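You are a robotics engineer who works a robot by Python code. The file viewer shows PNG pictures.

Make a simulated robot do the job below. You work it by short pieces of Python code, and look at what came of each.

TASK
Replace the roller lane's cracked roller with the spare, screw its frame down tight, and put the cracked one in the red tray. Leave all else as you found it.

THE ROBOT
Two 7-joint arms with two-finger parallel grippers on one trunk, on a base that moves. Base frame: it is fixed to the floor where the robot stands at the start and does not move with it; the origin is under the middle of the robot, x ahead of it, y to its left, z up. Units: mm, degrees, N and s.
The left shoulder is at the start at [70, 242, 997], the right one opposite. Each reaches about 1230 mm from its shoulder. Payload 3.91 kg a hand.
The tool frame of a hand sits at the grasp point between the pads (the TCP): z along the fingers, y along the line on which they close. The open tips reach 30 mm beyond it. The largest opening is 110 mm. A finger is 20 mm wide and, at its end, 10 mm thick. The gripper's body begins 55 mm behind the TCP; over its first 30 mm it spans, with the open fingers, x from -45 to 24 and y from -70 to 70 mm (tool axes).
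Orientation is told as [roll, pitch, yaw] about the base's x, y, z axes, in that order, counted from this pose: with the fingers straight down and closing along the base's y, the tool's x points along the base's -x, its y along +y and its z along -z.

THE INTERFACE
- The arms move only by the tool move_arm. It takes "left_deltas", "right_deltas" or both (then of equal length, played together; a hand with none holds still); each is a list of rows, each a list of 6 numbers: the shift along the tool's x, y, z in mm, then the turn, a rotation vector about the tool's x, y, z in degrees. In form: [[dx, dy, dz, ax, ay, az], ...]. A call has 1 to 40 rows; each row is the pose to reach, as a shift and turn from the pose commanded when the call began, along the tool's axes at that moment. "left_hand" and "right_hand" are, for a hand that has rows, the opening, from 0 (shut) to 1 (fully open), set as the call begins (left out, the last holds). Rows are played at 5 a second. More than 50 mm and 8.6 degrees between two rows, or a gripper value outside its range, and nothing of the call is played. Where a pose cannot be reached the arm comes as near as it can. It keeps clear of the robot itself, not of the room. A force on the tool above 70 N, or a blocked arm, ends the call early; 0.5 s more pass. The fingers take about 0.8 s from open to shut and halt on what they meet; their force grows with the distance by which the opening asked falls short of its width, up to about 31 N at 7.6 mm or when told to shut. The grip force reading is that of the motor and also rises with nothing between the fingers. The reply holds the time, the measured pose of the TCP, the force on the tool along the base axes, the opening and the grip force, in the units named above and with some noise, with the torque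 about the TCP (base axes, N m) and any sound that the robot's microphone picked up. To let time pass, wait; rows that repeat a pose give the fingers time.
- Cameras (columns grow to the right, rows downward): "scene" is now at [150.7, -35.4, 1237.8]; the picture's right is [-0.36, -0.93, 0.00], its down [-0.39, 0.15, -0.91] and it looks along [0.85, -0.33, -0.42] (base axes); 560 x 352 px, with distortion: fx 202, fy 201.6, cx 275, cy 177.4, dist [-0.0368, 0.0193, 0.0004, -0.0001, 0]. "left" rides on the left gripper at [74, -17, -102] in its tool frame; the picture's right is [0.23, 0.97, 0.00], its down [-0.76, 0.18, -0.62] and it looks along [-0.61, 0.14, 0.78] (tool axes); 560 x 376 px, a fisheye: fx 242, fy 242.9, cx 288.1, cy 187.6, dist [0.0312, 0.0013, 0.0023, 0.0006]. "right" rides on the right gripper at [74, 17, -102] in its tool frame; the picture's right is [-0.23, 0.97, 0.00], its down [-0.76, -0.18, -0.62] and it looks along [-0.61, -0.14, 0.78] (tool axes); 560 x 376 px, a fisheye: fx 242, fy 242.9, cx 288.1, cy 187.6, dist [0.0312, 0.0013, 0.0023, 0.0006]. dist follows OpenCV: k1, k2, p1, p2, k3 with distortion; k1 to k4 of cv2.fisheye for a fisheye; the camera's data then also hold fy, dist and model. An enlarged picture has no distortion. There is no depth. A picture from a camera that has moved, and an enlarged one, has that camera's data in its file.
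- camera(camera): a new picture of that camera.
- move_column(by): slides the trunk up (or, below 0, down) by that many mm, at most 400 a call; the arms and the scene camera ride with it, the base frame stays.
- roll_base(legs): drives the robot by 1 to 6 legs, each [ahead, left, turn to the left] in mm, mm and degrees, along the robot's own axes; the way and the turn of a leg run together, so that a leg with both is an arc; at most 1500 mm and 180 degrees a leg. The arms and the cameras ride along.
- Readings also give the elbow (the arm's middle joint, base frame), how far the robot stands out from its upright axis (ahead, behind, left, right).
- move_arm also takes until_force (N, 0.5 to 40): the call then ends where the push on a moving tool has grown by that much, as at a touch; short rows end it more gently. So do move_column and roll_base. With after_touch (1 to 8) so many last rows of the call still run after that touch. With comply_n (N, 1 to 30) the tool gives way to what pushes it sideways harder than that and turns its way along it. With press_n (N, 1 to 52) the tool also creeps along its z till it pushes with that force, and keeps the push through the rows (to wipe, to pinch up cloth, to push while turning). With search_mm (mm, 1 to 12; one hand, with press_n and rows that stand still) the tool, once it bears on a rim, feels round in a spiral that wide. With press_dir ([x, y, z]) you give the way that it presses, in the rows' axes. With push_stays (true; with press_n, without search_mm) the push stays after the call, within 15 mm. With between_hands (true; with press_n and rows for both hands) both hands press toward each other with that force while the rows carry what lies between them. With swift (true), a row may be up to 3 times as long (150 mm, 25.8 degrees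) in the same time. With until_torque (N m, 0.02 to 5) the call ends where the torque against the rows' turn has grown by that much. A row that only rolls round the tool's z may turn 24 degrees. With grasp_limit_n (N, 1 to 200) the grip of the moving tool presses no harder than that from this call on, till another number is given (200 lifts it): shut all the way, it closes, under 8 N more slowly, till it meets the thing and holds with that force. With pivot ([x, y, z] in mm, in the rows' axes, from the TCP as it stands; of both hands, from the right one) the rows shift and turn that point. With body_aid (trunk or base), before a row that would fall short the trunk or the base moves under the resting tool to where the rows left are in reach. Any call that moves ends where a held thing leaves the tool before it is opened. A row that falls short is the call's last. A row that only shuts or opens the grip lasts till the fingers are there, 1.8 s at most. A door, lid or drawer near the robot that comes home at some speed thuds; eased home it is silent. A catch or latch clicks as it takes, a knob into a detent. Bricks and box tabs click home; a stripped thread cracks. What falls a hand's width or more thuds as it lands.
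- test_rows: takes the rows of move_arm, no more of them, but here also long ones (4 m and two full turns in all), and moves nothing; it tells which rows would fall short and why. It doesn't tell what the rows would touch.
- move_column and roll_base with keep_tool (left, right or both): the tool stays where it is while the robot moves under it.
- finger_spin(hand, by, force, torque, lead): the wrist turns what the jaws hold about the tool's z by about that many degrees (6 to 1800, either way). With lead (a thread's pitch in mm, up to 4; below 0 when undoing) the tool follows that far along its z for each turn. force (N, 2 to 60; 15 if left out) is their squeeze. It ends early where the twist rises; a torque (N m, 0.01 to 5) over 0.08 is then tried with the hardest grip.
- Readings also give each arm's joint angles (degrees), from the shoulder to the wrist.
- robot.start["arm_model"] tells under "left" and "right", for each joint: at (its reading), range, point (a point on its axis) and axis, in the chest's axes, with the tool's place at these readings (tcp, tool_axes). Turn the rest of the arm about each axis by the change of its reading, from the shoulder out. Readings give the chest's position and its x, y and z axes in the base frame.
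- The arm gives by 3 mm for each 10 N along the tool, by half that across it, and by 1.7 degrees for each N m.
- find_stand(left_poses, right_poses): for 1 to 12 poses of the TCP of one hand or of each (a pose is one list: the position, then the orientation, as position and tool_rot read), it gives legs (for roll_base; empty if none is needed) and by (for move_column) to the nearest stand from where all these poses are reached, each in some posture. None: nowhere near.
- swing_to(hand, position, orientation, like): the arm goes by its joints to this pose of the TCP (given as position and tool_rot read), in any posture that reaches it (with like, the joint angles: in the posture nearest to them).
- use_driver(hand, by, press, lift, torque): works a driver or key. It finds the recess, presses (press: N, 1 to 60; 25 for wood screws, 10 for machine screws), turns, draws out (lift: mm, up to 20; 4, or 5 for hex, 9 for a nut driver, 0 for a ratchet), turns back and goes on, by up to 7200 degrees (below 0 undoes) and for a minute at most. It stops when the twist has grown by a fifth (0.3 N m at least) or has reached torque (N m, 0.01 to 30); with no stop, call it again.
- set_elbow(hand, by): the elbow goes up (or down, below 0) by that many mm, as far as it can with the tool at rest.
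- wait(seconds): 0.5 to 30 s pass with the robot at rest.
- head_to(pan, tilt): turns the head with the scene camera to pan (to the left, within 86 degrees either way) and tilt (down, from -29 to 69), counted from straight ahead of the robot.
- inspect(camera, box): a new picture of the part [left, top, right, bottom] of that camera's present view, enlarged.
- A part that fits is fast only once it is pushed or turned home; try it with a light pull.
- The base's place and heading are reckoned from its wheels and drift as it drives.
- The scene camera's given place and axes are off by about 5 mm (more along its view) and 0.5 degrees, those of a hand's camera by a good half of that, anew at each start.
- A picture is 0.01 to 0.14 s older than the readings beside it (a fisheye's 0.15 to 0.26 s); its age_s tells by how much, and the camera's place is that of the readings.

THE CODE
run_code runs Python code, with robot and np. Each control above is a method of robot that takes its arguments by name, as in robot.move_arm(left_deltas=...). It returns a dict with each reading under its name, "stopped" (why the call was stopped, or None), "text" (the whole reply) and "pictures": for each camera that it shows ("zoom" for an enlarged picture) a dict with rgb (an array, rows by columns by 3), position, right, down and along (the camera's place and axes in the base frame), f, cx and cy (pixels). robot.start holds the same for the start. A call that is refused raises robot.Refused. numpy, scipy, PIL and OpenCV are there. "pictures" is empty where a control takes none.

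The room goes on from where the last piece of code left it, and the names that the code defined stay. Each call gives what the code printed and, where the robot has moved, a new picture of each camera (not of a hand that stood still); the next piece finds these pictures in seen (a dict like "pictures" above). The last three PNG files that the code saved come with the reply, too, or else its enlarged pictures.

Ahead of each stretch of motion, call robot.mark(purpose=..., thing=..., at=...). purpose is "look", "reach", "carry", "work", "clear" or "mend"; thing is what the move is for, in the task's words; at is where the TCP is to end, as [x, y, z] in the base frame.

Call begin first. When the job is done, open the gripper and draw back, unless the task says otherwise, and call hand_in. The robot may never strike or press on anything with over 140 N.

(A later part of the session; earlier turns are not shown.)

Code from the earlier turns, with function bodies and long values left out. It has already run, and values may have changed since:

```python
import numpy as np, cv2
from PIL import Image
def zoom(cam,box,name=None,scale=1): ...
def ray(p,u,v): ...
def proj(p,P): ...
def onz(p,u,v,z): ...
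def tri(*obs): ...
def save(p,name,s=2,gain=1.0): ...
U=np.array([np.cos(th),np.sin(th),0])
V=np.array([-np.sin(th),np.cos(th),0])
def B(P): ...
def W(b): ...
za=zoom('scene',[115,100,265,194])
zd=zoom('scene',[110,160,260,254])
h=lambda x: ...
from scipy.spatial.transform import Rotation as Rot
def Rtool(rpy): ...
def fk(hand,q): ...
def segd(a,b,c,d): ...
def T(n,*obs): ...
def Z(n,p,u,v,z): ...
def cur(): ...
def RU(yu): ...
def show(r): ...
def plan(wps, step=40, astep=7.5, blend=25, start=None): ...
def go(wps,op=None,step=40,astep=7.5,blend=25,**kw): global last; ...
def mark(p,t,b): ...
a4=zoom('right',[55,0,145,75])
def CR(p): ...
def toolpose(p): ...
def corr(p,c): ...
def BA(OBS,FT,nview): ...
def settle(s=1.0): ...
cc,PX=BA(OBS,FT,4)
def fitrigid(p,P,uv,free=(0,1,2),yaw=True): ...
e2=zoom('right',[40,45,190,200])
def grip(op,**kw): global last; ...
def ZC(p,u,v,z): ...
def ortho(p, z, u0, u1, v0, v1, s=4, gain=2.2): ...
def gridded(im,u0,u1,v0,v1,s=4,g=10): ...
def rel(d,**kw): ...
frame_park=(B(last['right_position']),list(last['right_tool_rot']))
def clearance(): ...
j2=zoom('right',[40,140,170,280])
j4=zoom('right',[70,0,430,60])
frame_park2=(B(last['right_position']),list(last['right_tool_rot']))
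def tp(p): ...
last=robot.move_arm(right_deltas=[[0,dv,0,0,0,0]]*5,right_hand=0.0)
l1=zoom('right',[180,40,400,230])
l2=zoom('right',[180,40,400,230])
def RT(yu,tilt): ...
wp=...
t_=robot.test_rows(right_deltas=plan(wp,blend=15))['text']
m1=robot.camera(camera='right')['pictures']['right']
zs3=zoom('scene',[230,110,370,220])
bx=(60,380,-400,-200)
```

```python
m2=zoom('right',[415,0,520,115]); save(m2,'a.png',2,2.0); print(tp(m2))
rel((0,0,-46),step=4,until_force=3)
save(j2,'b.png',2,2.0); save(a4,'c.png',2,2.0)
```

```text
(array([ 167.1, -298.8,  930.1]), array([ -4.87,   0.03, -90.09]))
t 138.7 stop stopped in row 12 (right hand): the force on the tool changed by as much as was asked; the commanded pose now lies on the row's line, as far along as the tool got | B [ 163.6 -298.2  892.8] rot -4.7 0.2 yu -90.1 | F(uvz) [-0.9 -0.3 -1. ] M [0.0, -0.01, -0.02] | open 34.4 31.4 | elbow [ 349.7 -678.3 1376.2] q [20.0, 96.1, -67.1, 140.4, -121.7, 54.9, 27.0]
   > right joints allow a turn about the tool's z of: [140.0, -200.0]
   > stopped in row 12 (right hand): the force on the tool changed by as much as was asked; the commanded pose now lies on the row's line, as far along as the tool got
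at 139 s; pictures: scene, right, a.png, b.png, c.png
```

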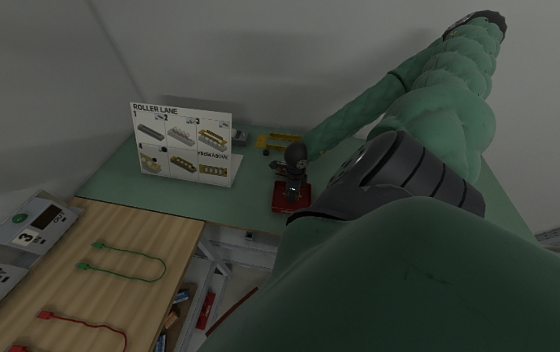

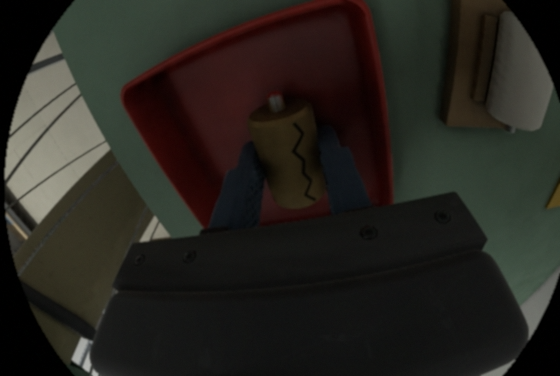

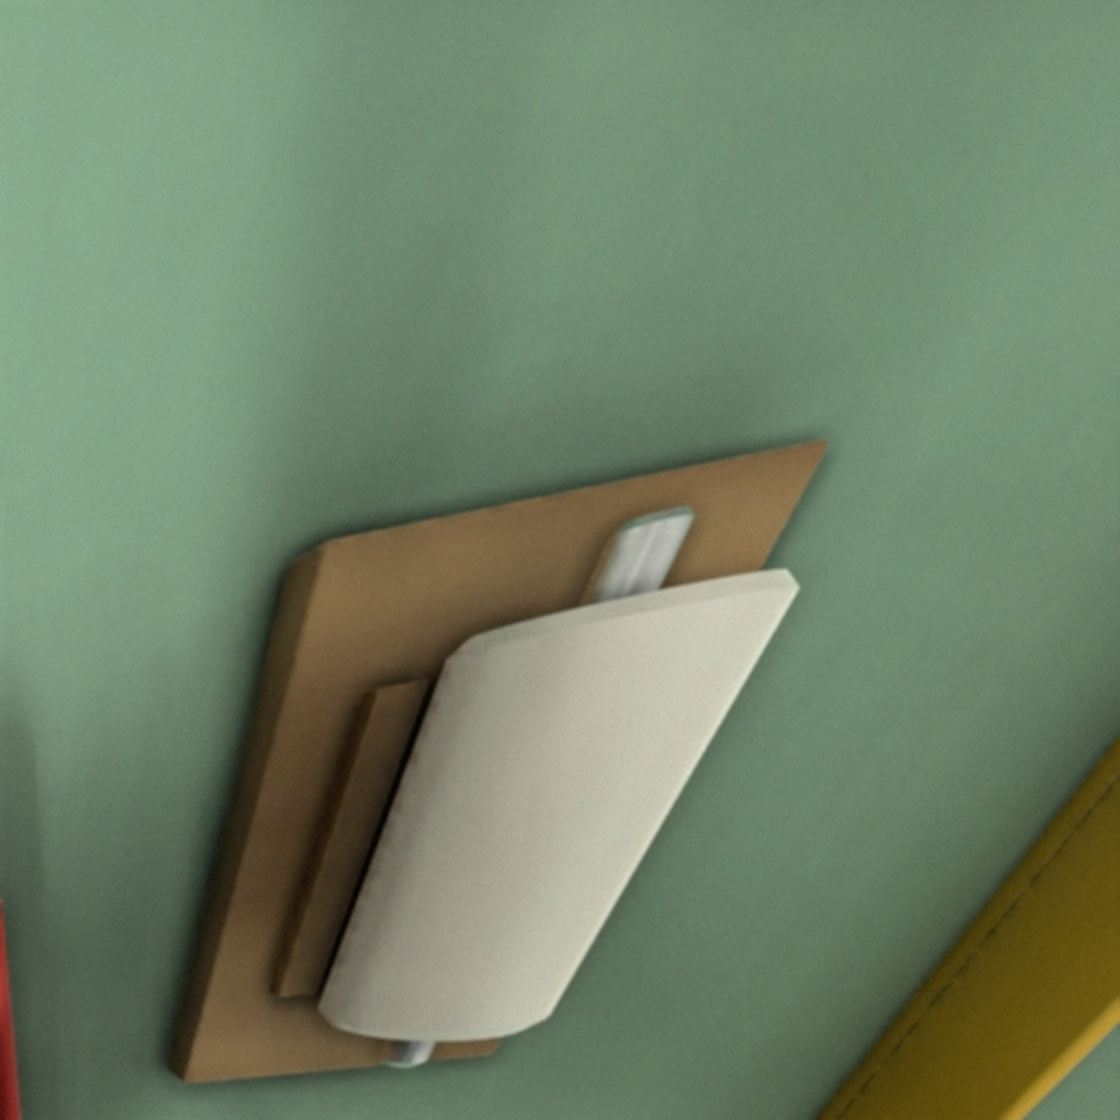

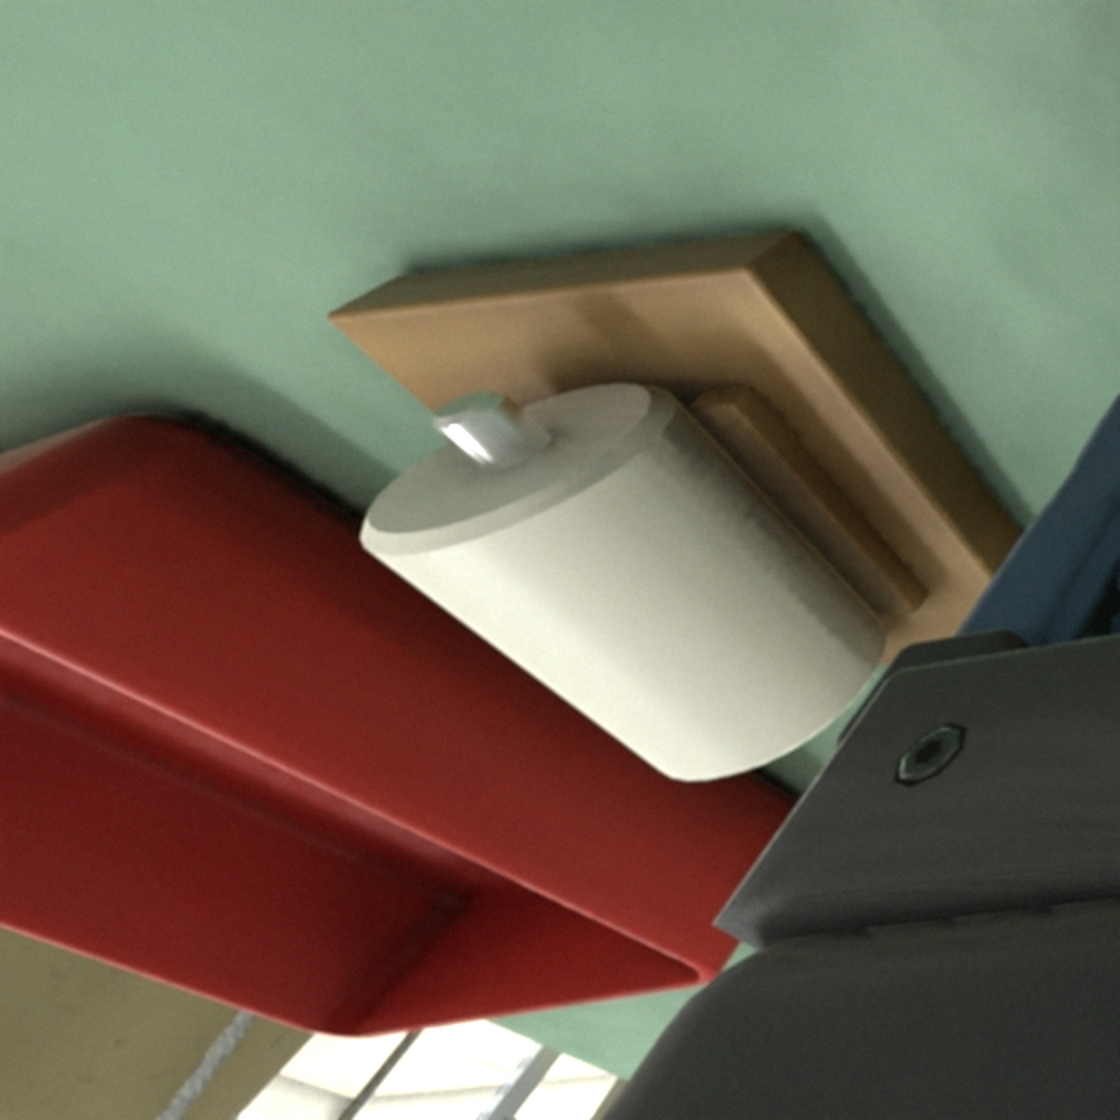

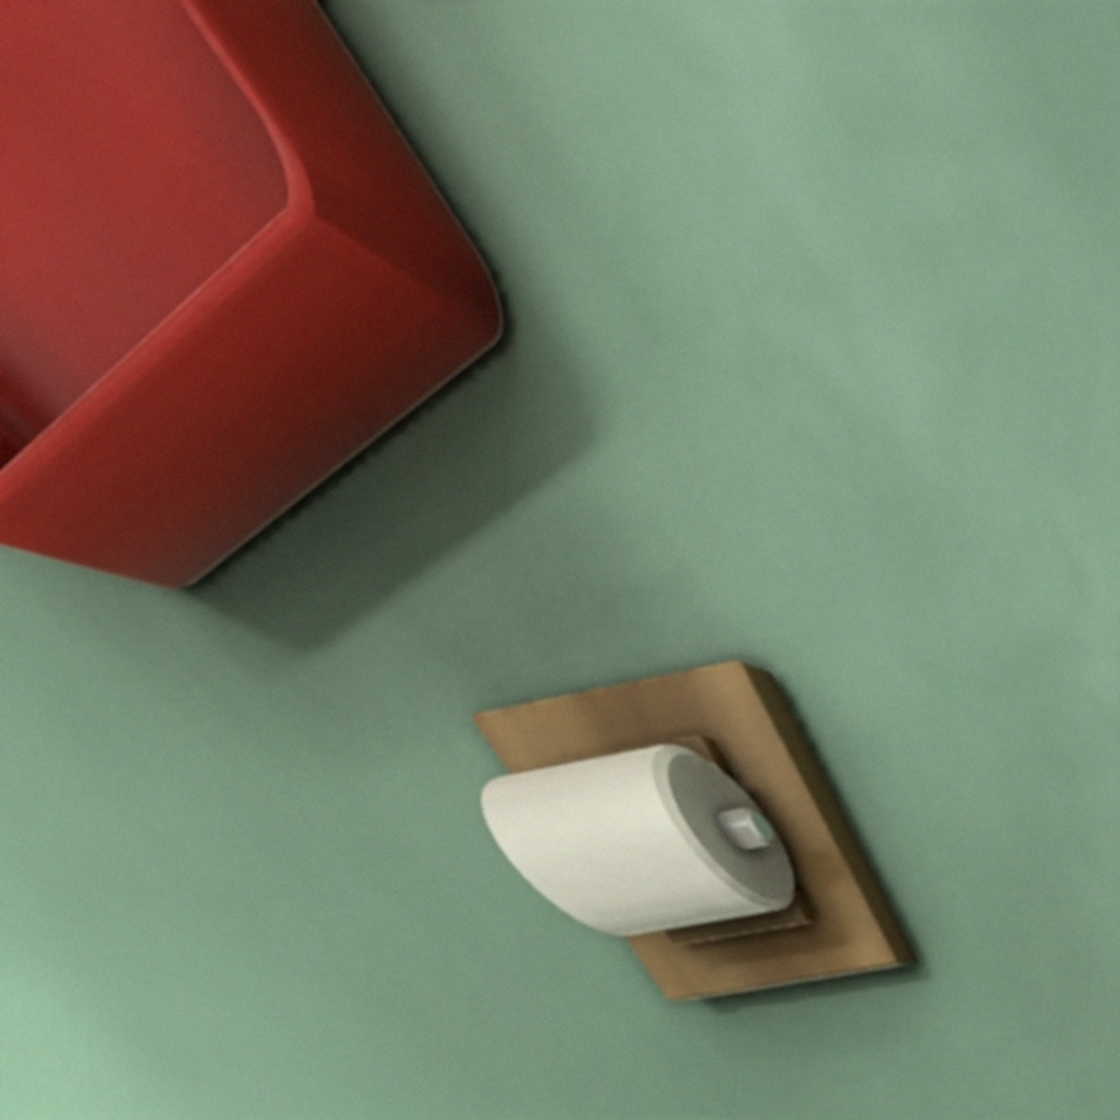

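```python
def TC(n,*obs): return T(n,*[(corr(p,cc),u,v) for p,u,v in obs])
tip=TC('tip',(m2,657,519),(j2,469,407),(a4,762,829),(e2,640,919))
h1_=TC('h fl',(m2,328,542),(j2,328,317),(a4,741,661),(e2,574,731))
h2_=TC('h bl',(m2,828,440),(j2,748,269),(a4,898,965),(e2,797,987))
h3_=TC('h fr',(m2,184,1084),(a4,472,714),(e2,366,895))
h4_=TC('h br',(m2,496,1055),(a4,668,1001),(e2,607,1078))
d=(h1_+h2_-h3_-h4_); d/=np.linalg.norm(d); print(np.degrees(np.arctan2(d@V,d@U)), B((h1_+h2_+h3_+h4_)/4))
print(ZC(m2,407,1058,tip[2]))
# cracked roller's near pin tip in tool frame
t,Rt=toolpose(l2); o,dd=ray(corr(l2,cc),h(488),h(429)); o=Rt.T@(o-t); dd=Rt.T@dd; print(o+dd*(20.5-o[2])/dd[2])
```

```text
tip [1249.1 -156.9  878.9] [ 307.  -220.6  878.9] [0.4, 1.0, 0.8, 1.0]
h fl [1228.3 -126.4  860.5] [ 271.9 -209.4  860.5] [1.3, 1.3, 1.2, 1.6]
h bl [1278.1 -175.1  860.6] [ 341.1 -217.1  860.6] [0.4, 0.9, 0.5, 1.2]
h fr [1166.9 -189.7  860.8] [ 262.5 -297.1  860.8] [1.4, 1.3, 1.2]
h br [1216.6 -238.7  860.9] [ 331.8 -305.1  860.9] [0.7, 1.2, 1.4]
83.91738804154222 [ 301.8 -257.2  860.7]
[ 300.4 -294.3  878.9]
[38.24364676  0.34452434 20.5       ]
at 139 s; pictures: none, as the robot has not moved
```

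```python
mark('clear','cracked roller',(168,-298,945))
grip(47)
mark('reach','spare roller',(303,-258.4,899.5))
wp=[((168.5,-298,948),RT(-90,5)),((303,-258.4,958),-96),((303,-258.4,940),-96)]
t_=robot.test_rows(right_deltas=plan(wp,step=30,blend=12))['text']; print(t_)
assert t_.startswith('every')
go(wp,step=30,blend=12)
n1=zoom('right',[180,40,400,230]); save(n1,'a.png',2,2.0); print(tp(n1))
zs3=zoom('scene',[230,110,370,220]); save(zs3,'c.png',2,1.8)
```

```text
t 139.2 stop None | B [ 163.7 -297.9  892.4] rot -4.9 0.0 yu -90.0 | F(uvz) [ 1.1  0.4 -0.3] M [0.04, -0.01, -0.01] | open 47.0 0.0 | elbow [ 350.2 -672.8 1369.8] q [20.0, 96.0, -67.0, 140.3, -121.5, 54.9, 26.8]
   > left_mean force: [-0.36, -0.05, 0.43]
   > right_mean force: [0.12, -0.2, -0.07]
   > right joints allow a turn about the tool's z of: [140.0, -200.0]
every row is in reach
t 141.5 stop None | B [ 301.1 -258.9  939.9] rot 0.1 0.2 yu -96.0 | F(uvz) [-0.3 -0.7  0.6] M [-0.02, 0.05, 0.02] | open 47.0 0.1 | elbow [ 341.1 -684.6 1409.5] q [24.2, 99.4, -59.1, 130.2, -107.7, 58.0, 17.6]
   > right joints allow a turn about the tool's z of: [150.0, -190.0]
(array([ 301.4, -259.6,  940.8]), array([  0.16,   0.1 , -96.17]))
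at 141 s; pictures: scene, right, a.png, c.png
```

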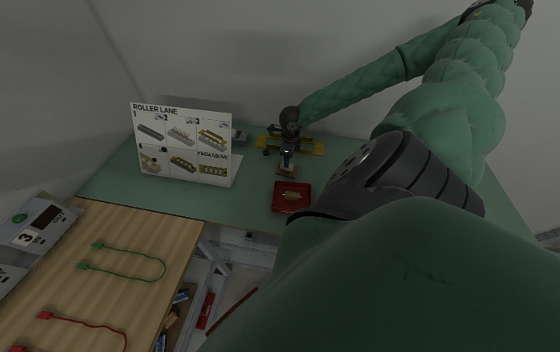

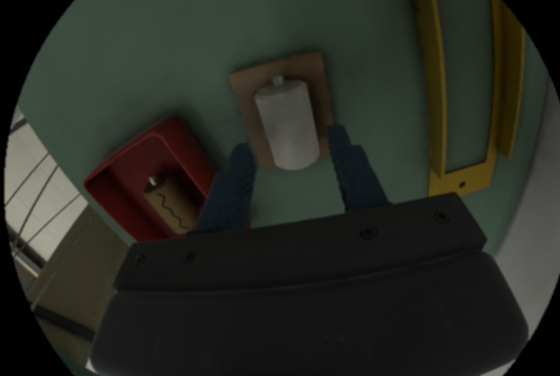

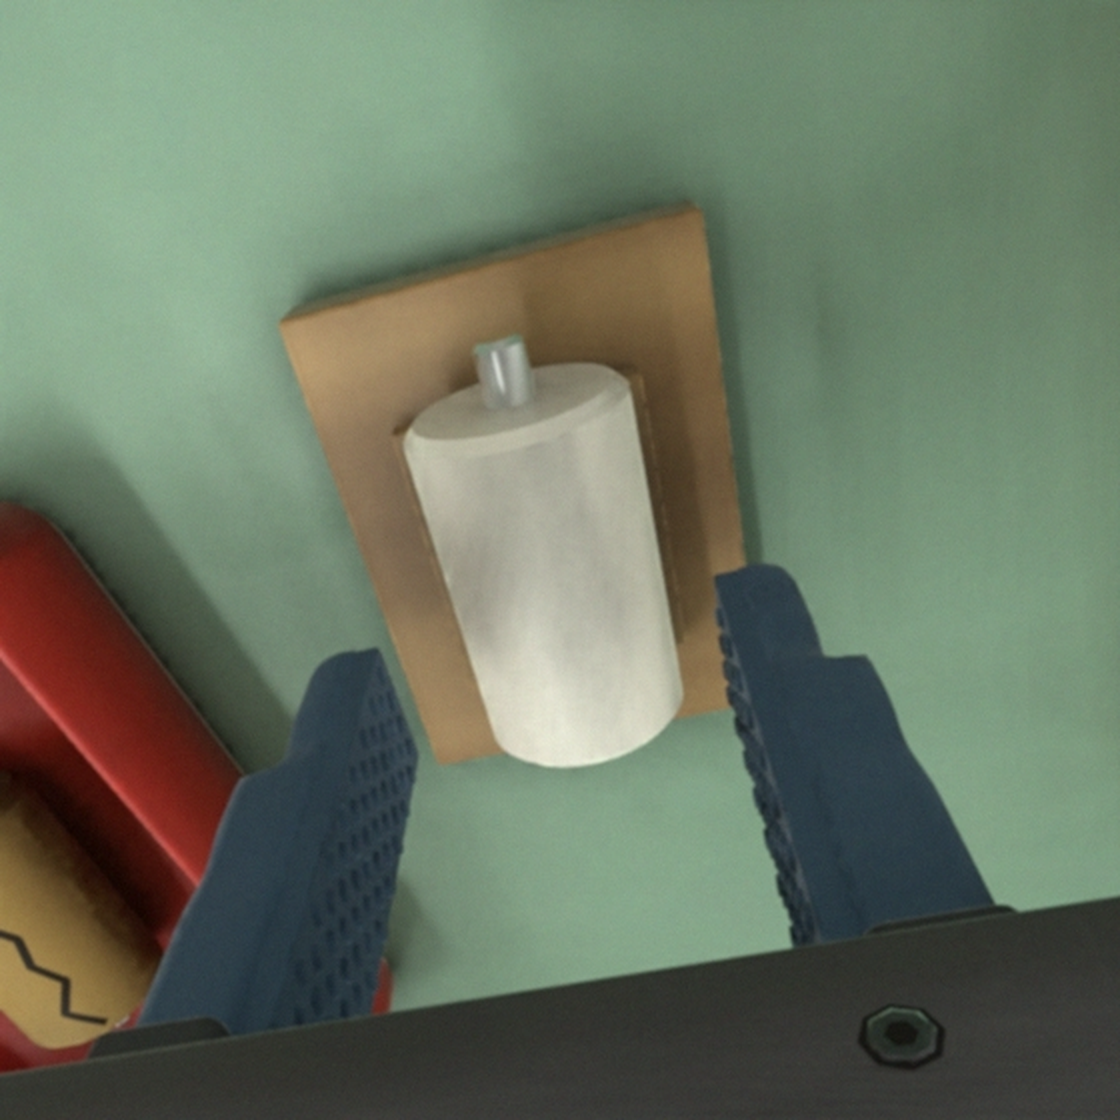

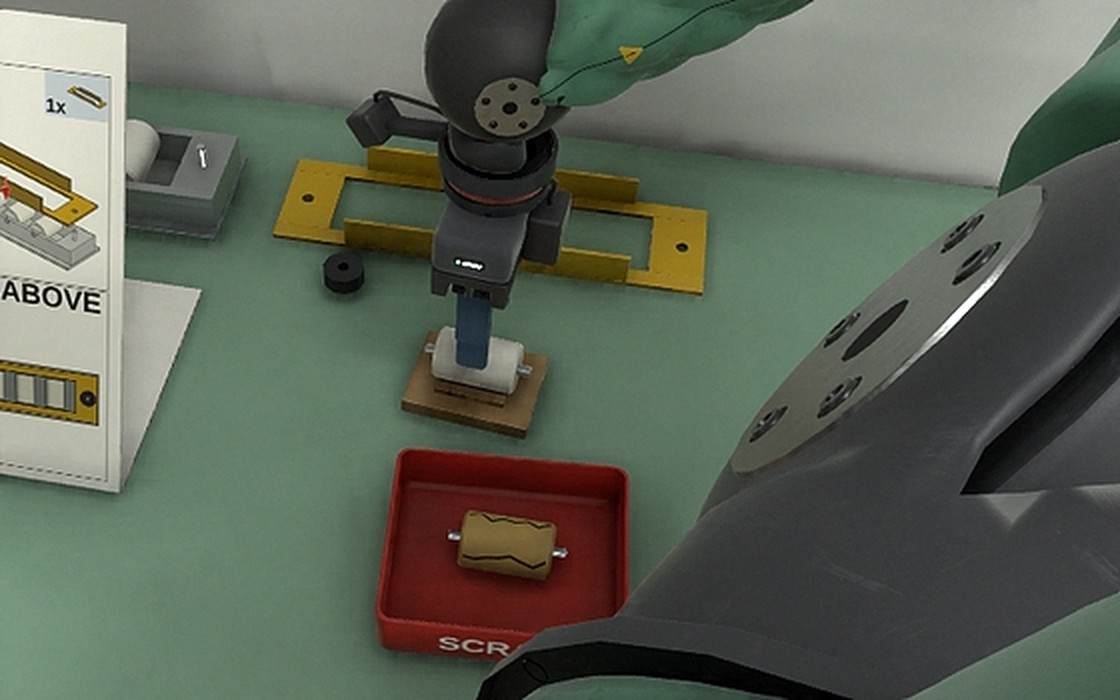

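```python
tipb=ZC(n1,499,343,878.9); print(tipb)
E=[ZC(n1,u,v,878.9) for u,v in [(405,455),(491,730),(631,392),(682,690)]]; print(E)
ax=(E[0]+E[2]-E[1]-E[3]); ax/=np.linalg.norm(ax); ang=np.degrees(np.arctan2(ax[1],ax[0])); ctr=tipb-38.2*ax; print(ang,ctr)
assert np.linalg.norm(ctr[:2]-[303,-258.4])<3 and abs(ang-84)<2
ctr=(ctr*2+[303,-258.4,878.9])/3
last['right_position']=list(W((302.7,-258.4,940)))
go([((ctr[0],ctr[1],899.4),ang-180)],step=12,until_force=6)
n2=zoom('right',[180,40,400,230])
grip(0)
n3=zoom('right',[180,40,400,230]); save(n3,'a.png',2,2.0); print(tp(n3))
```

```text
[ 305.8 -221.2  878.9]
[array([ 285.8, -231.5,  878.9]), array([ 279.9, -284.1,  878.9]), array([ 322.4, -234.4,  878.9]), array([ 316.6, -287.7,  878.9])]
83.69543995317387 [ 301.60512743 -259.16897476  878.9       ]
t 143.5 stop None | B [ 302.5 -258.8  898.2] rot 0.1 0.1 yu -96.5 | F(uvz) [ 0.3 -0.3 -0.2] M [0.02, 0.0, 0.01] | open 47.0 0.0 | elbow [ 350.5 -673.9 1379.9] q [22.3, 96.3, -60.6, 127.7, -111.3, 56.4, 19.1]
   > right joints allow a turn about the tool's z of: [150.0, -190.0]
t 144.5 stop None | B [ 302.8 -258.9  898.5] rot 0.0 0.0 yu -96.4 | F(uvz) [-1.1 -0.2  2.9] M [-0.04, 0.02, -0.01] | open 34.3 30.9 | elbow [ 350.5 -673.9 1379.9] q [22.2, 96.3, -60.5, 127.6, -111.1, 56.4, 18.9]
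   > left_mean force: [0.2, -0.08, 0.16]
   > right_mean force: [-0.36, 0.48, 1.75]
   > right joints allow a turn about the tool's z of: [150.0, -190.0]
(array([ 303.2, -261.1,  899.8]), array([ -0.04,   0.09, -96.57]))
at 145 s; pictures: scene, right, a.png
```

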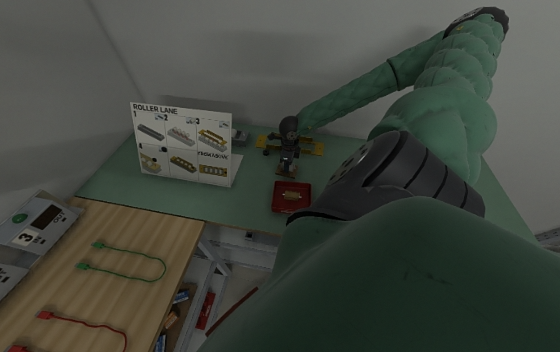

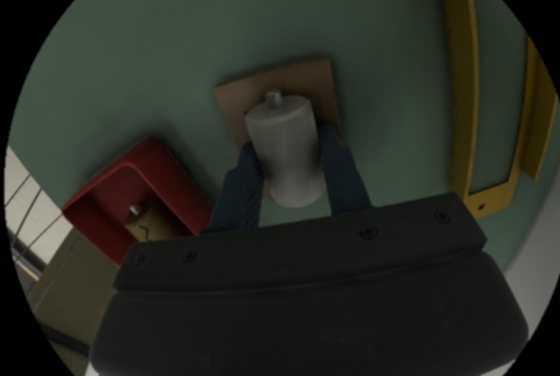

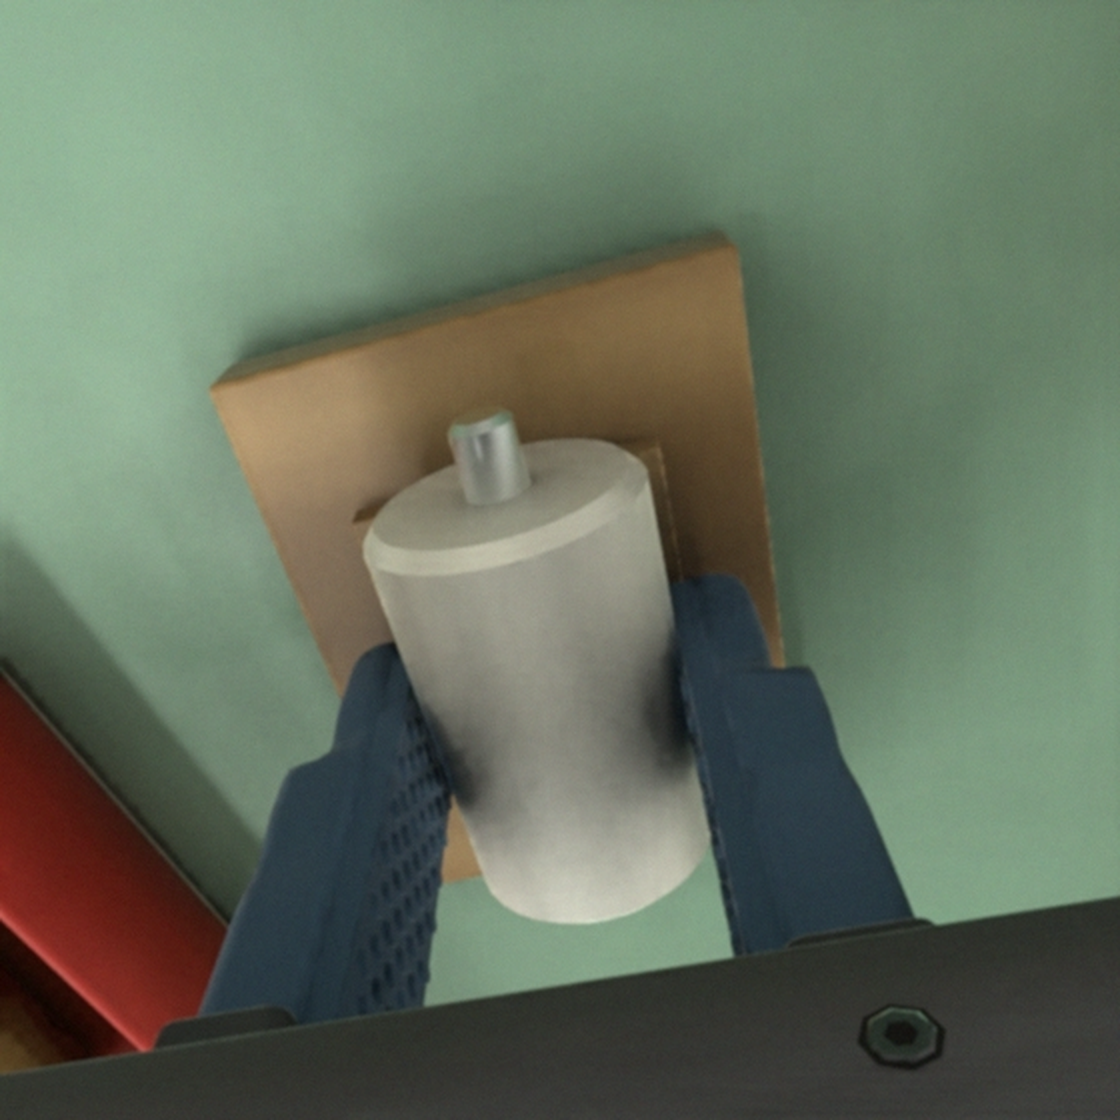

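```python
mark('carry','spare roller',(458.3,165.8,901.4))
wp=[((302.8,-258.9,962),-96.4),((456,-170,966),-45),((458.3,165.8,962),0.2),((458.3,165.8,926),0.2)]
rows=plan(wp,blend=15); t_=robot.test_rows(right_deltas=rows)['text']; print(t_)
assert t_.startswith('every')
p_,R_=cur(); print(np.array([B(p_+R_@np.array(x[:3])) for x in rows]))
```

```text
every row is in reach
[[ 302.8 -258.9  914.4]
 [ 303.3 -258.6  953.3]
 [ 320.8 -248.5  962.5]
 [ 343.  -235.5  963.1]
 [ 365.3 -222.6  963.6]
 [ 387.6 -209.7  964.2]
 [ 409.9 -196.8  964.8]
 [ 432.1 -183.8  965.4]
 [ 453.1 -169.3  965.9]
 [ 456.3 -133.   965.6]
 [ 456.5  -93.1  965.1]
 [ 456.8  -53.3  964.6]
 [ 457.1  -13.4  964.1]
 [ 457.3   26.4  963.7]
 [ 457.6   66.3  963.2]
 [ 457.9  106.1  962.7]
 [ 458.2  146.   962.2]
 [ 458.3  165.8  941.9]
 [ 458.3  165.8  926. ]]
at 145 s; pictures: scene
```

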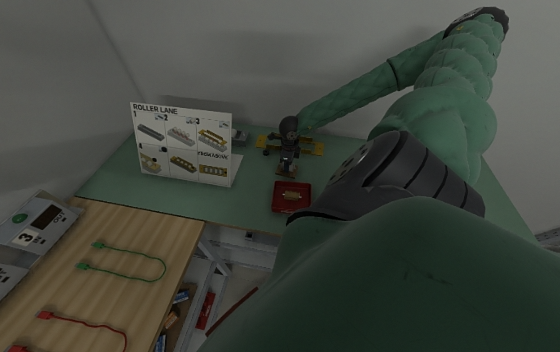

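```python
last=robot.move_arm(right_deltas=rows); show(last); clearance()
o1=zoom('right',[180,40,400,230]); save(o1,'a.png',2,2.2); print(tp(o1))
def ana(a,b,name,s=2):
    g=lambda p:(lambda x:np.clip(x/np.percentile(x,98)*255,0,255))(p['rgb'].astype(float).mean(2))
    im=np.stack([g(a),g(b),g(b)],2).astype(np.uint8); Image.fromarray(im).resize((im.shape[1]*s,im.shape[0]*s),Image.LANCZOS).save(name)
ana(l2,o1,'b.png')
```

```text
t 149.4 stop None | B [458.4 167.4 927.1] rot -0.2 0.0 yu 0.0 | F(uvz) [-0.7 -0.2 -0.2] M [-0.02, 0.04, 0.01] | open 34.3 31.2 | elbow [ 357.1 -332.5 1139.5] q [53.2, 49.7, -54.7, 77.4, -113.7, 89.9, -97.0]
   > right joints allow a turn about the tool's z of: [290.0, -70.0]
forearm axis to sign 99.0
(array([458.7, 166.2, 927.3]), array([-0.2 , -0.06, -0.06]))
at 149 s; pictures: scene, right, a.png, b.png
```

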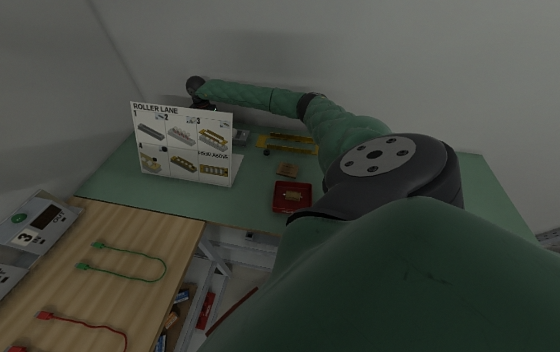

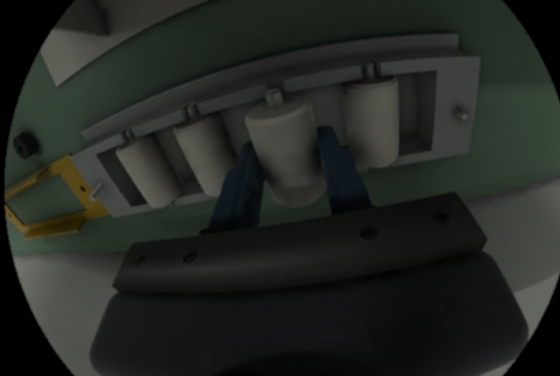

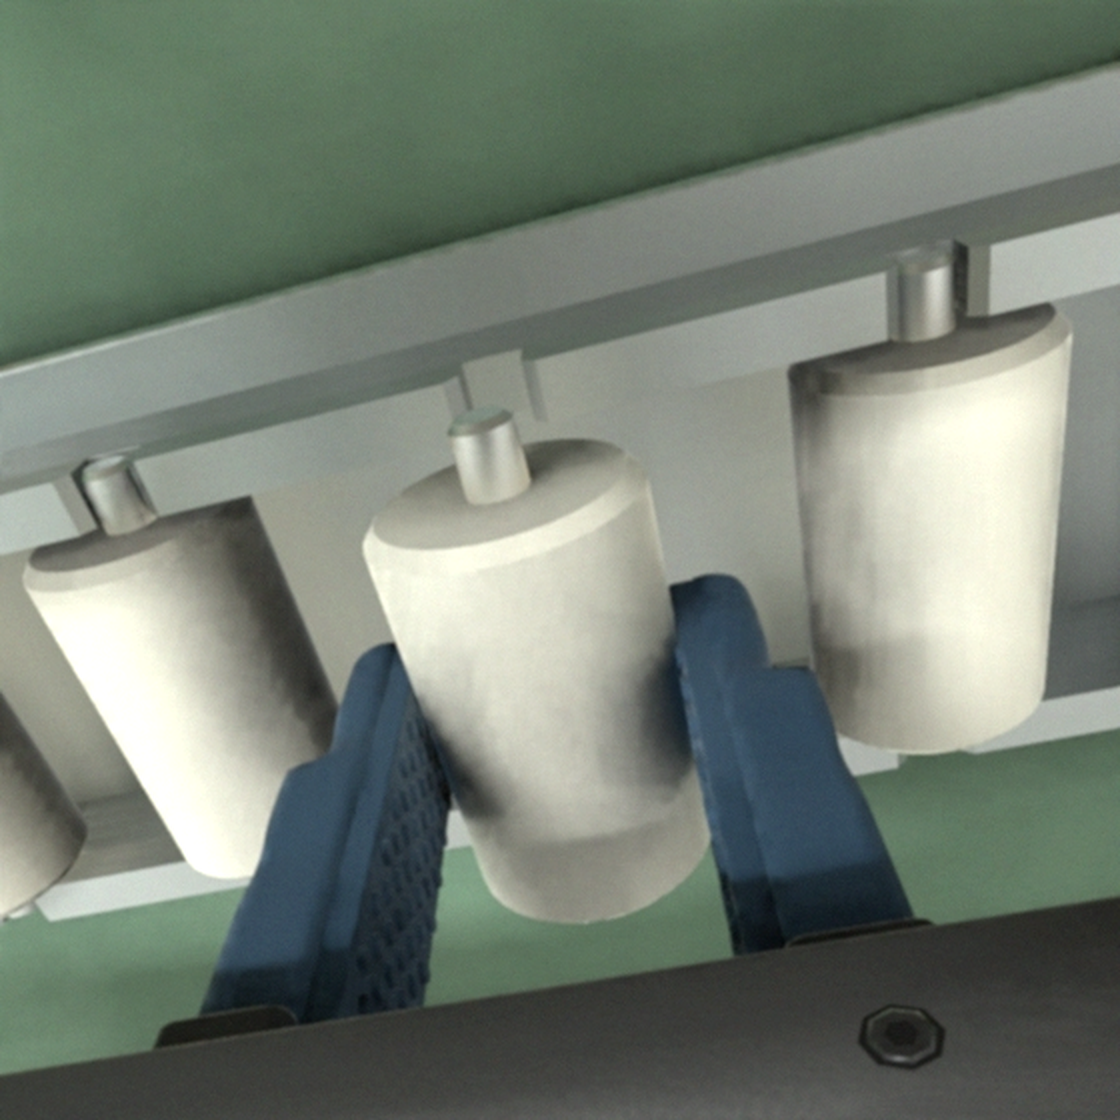

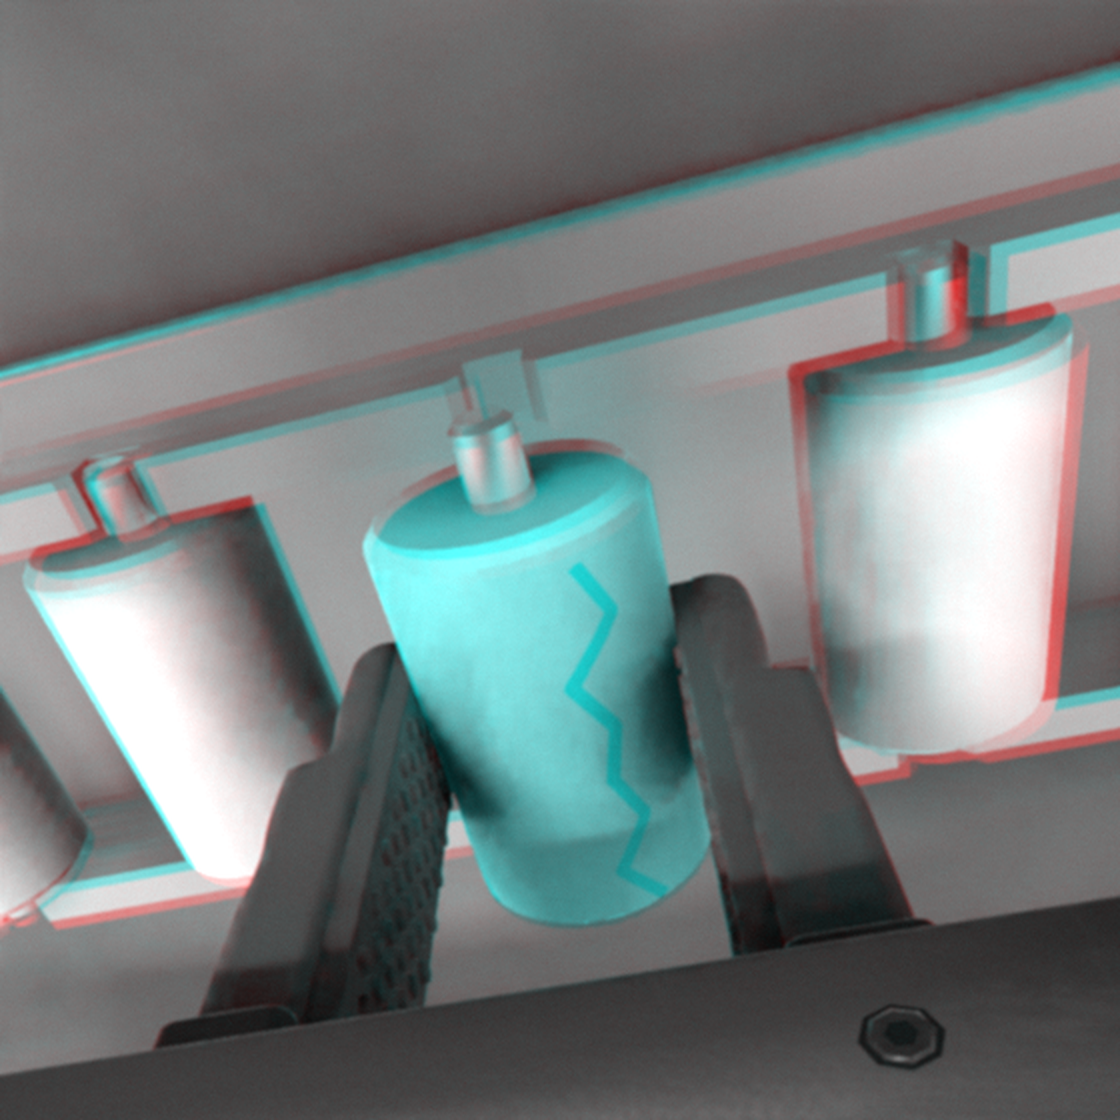

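```python
for n,(u,v) in dict(s3a=(443,384),s3b=(536,360),s4a=(886,272),s4b=(991,246),s2a=(54,482),s2b=(136,463),f4a=(897,768),f4b=(975,753),f1=(50,921)).items(): print(n,ZC(o1,u,v,885))
t,Rt=toolpose(o1); zc_=t[2]-19.6
print('tool',B(t),'pin tip',ZC(o1,481,421,zc_),[ZC(o1,u,v,zc_) for u,v in [(368,568),(484,878),(649,484),(710,836)]])
print('old: ',ZC(l2,488,429,toolpose(l2)[0][2]-20.5),ZC(l2,551,370,885),ZC(l2,903,283,885))
```

```text
s3a [419.4 159.4 885. ]
s3b [419.4 172.3 885. ]
s4a [419.4 217.7 885. ]
s4b [419.5 230.5 885. ]
s2a [419.4 101.3 885. ]
s2b [419.6 114.  885. ]
f4a [497.1 217.5 885. ]
f4b [497.  230.6 885. ]
f1 [496.9  55.4 885. ]
tool [458.7 166.2 927.3] pin tip [419.2 166.1 907.7] [array([433.2, 147.3, 907.7]), array([486.7, 147.7, 907.7]), array([430.8, 183.8, 907.7]), array([486.3, 183.9, 907.7])]
old:  [418.8 164.5 905.8] [418.9 172.  885. ] [418.8 217.7 885. ]
at 149 s; pictures: none, as the robot has not moved
```

```python
rel((0.3,0.2,-31),step=3,until_force=4)
p1=zoom('right',[180,40,400,230]); save(p1,'a.png',2,2.2); print(tp(p1)); ana(l1,p1,'b.png')
```

```text
t 152.2 stop stopped in row 11 (right hand): the force on the tool changed by as much as was asked; the commanded pose now lies on the row's line, as far along as the tool got | B [459.8 166.5 900.7] rot -0.2 0.0 yu -0.1 | F(uvz) [-0.7  2.8 -1.3] M [0.06, -0.04, -0.09] | open 34.3 30.8 | elbow [ 352.2 -334.1 1130.8] q [52.1, 49.1, -55.3, 75.9, -114.2, 87.8, -97.4]
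   > right joints allow a turn about the tool's z of: [290.0, -70.0]
   > stopped in row 11 (right hand): the force on the tool changed by as much as was asked; the commanded pose now lies on the row's line, as far along as the tool got
(array([460.3, 165.3, 900.3]), array([-0.15,  0.09, -0.12]))
at 152 s; pictures: scene, right, a.png, b.png
```

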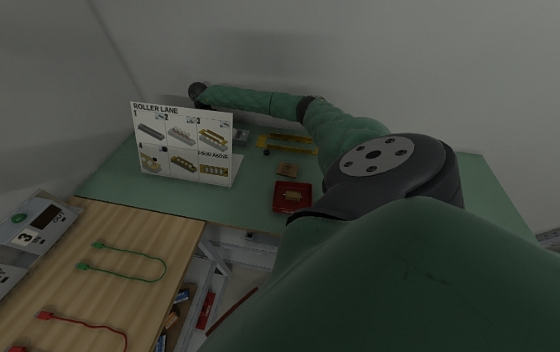

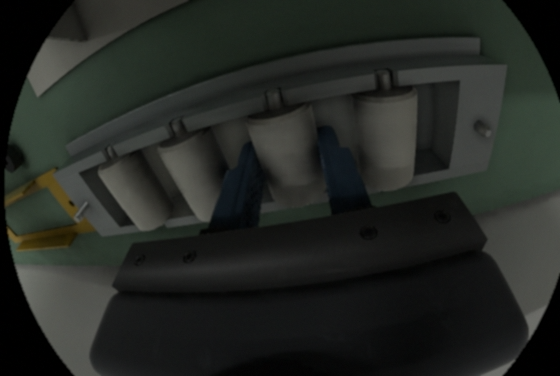

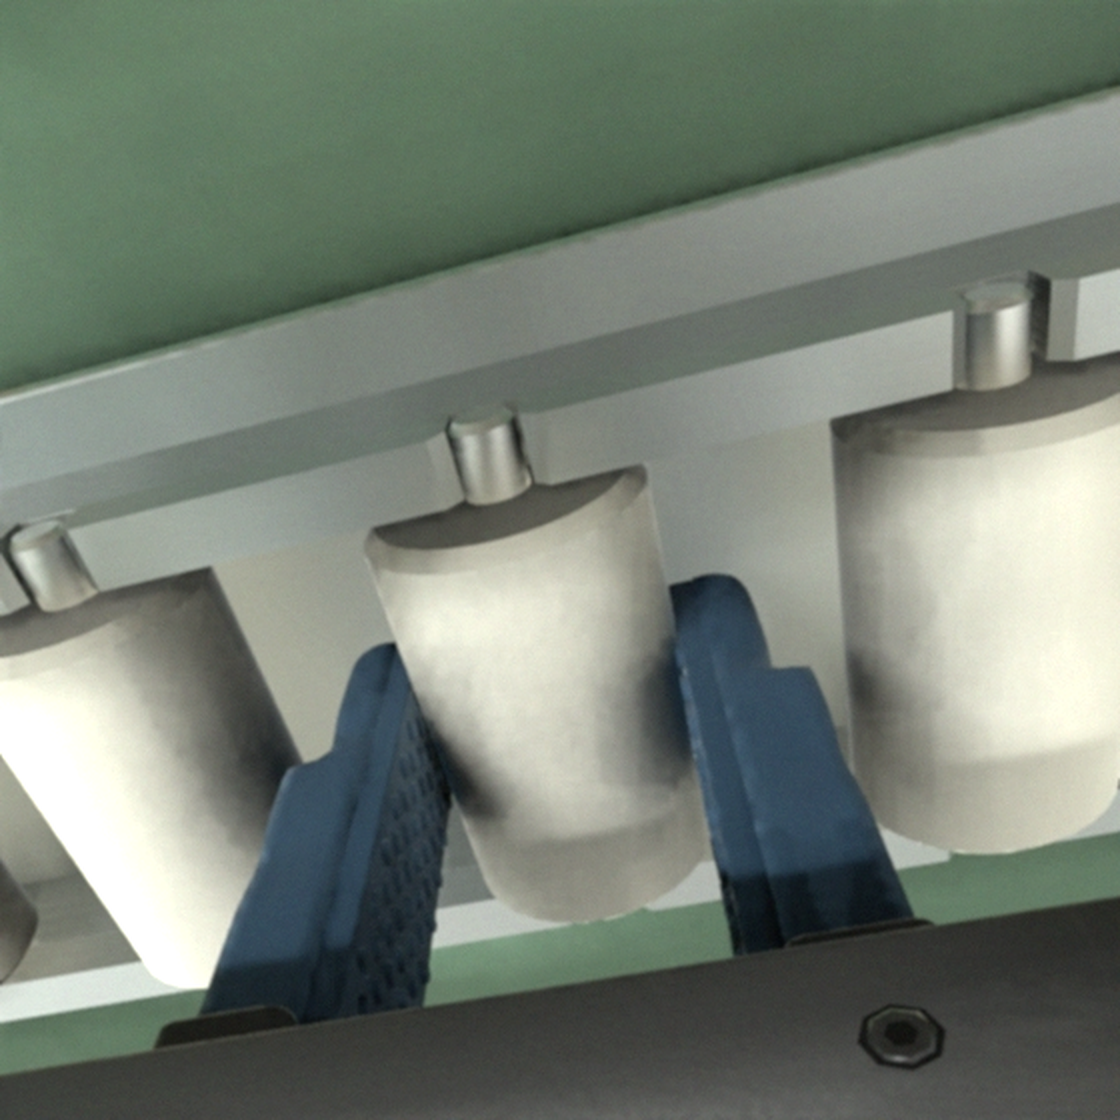

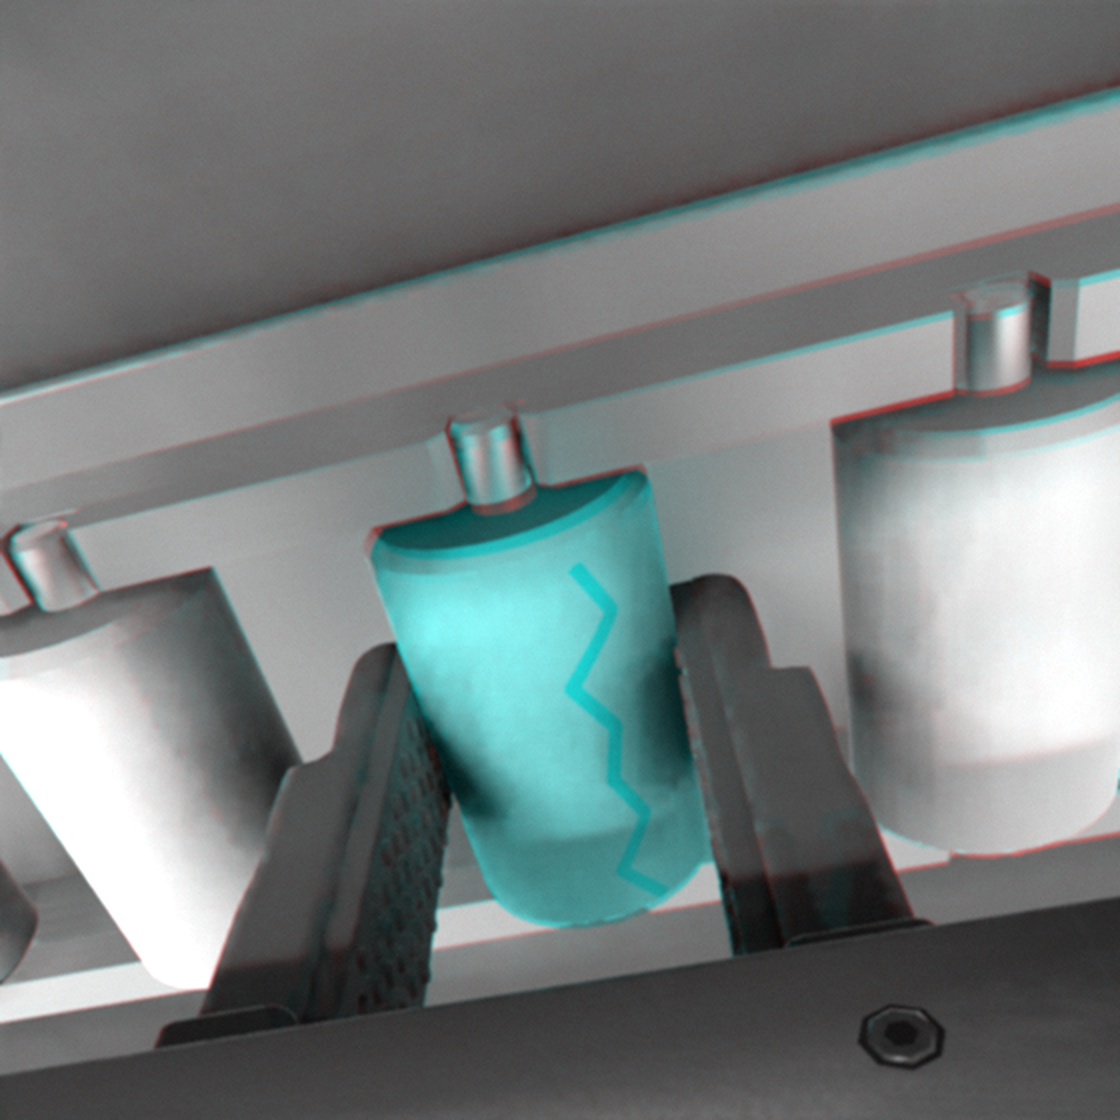

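```python
mark('clear','spare roller',(459,166,945))
grip(45)
rel((0,0,44),step=20)
q1=zoom('right',[180,40,400,230]); save(q1,'a.png',2,2.2)
print(frame_park,frame_park2)
mark('reach','frame',(470,-244,884.5))
go([((459.5,150,975),-3),((470,-244,970),-89.9),((470,-244,918),-89.9)],op=110,blend=15)
q2=zoom('right',[70,0,430,60]); save(q2,'b.png',2,2.0); save(j4,'c.png',2,2.0); print(tp(q2),tp(j4))
```

```text
t 153.4 stop None | B [457.8 164.4 902.7] rot -0.1 0.2 yu 0.4 | F(uvz) [-0.1  0.6 -0.7] M [0.02, 0.01, -0.01] | open 44.6 0.0 | elbow [ 352.7 -331.8 1129.7] q [52.2, 49.3, -55.3, 76.1, -114.1, 87.9, -97.8]
   > left_mean force: [-0.03, 0.21, -0.05]
   > right_mean force: [0.05, 0.36, -0.31]
   > right joints allow a turn about the tool's z of: [290.0, -70.0]
t 154.6 stop None | B [457.7 168.4 948.4] rot -0.1 0.2 yu 0.4 | F(uvz) [ 0.9 -0.  -0.4] M [0.03, 0.01, 0.01] | open 44.6 0.1 | elbow [ 362.8 -334.1 1153.1] q [54.5, 50.2, -54.8, 78.2, -112.9, 91.1, -96.9]
   > right joints allow a turn about the tool's z of: [290.0, -70.0]
(array([ 470.2, -244. ,  884.6]), [-0.1, 0.0, -127.9]) (array([ 469.9, -243.9,  884. ]), [-0.2, -0.1, -127.9])
t 158.1 stop None | B [ 470.1 -247.   916.7] rot 0.4 0.0 yu -90.2 | F(uvz) [0.2 0.3 0.1] M [-0.01, -0.01, -0.02] | open 110.1 0.0 | elbow [ 352.6 -668.4 1373.9] q [23.0, 95.3, -54.1, 109.2, -96.8, 58.5, -9.2]
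   > right joints allow a turn about the tool's z of: [180.0, -160.0]
(array([ 469.9, -249.6,  915.6]), array([  0.4 ,   0.15, -90.33])) (array([ 470.8, -245.6,  885.1]), array([ -0.14,  -0.09, -89.96]))
at 158 s; pictures: scene, right, a.png, b.png, c.png
```

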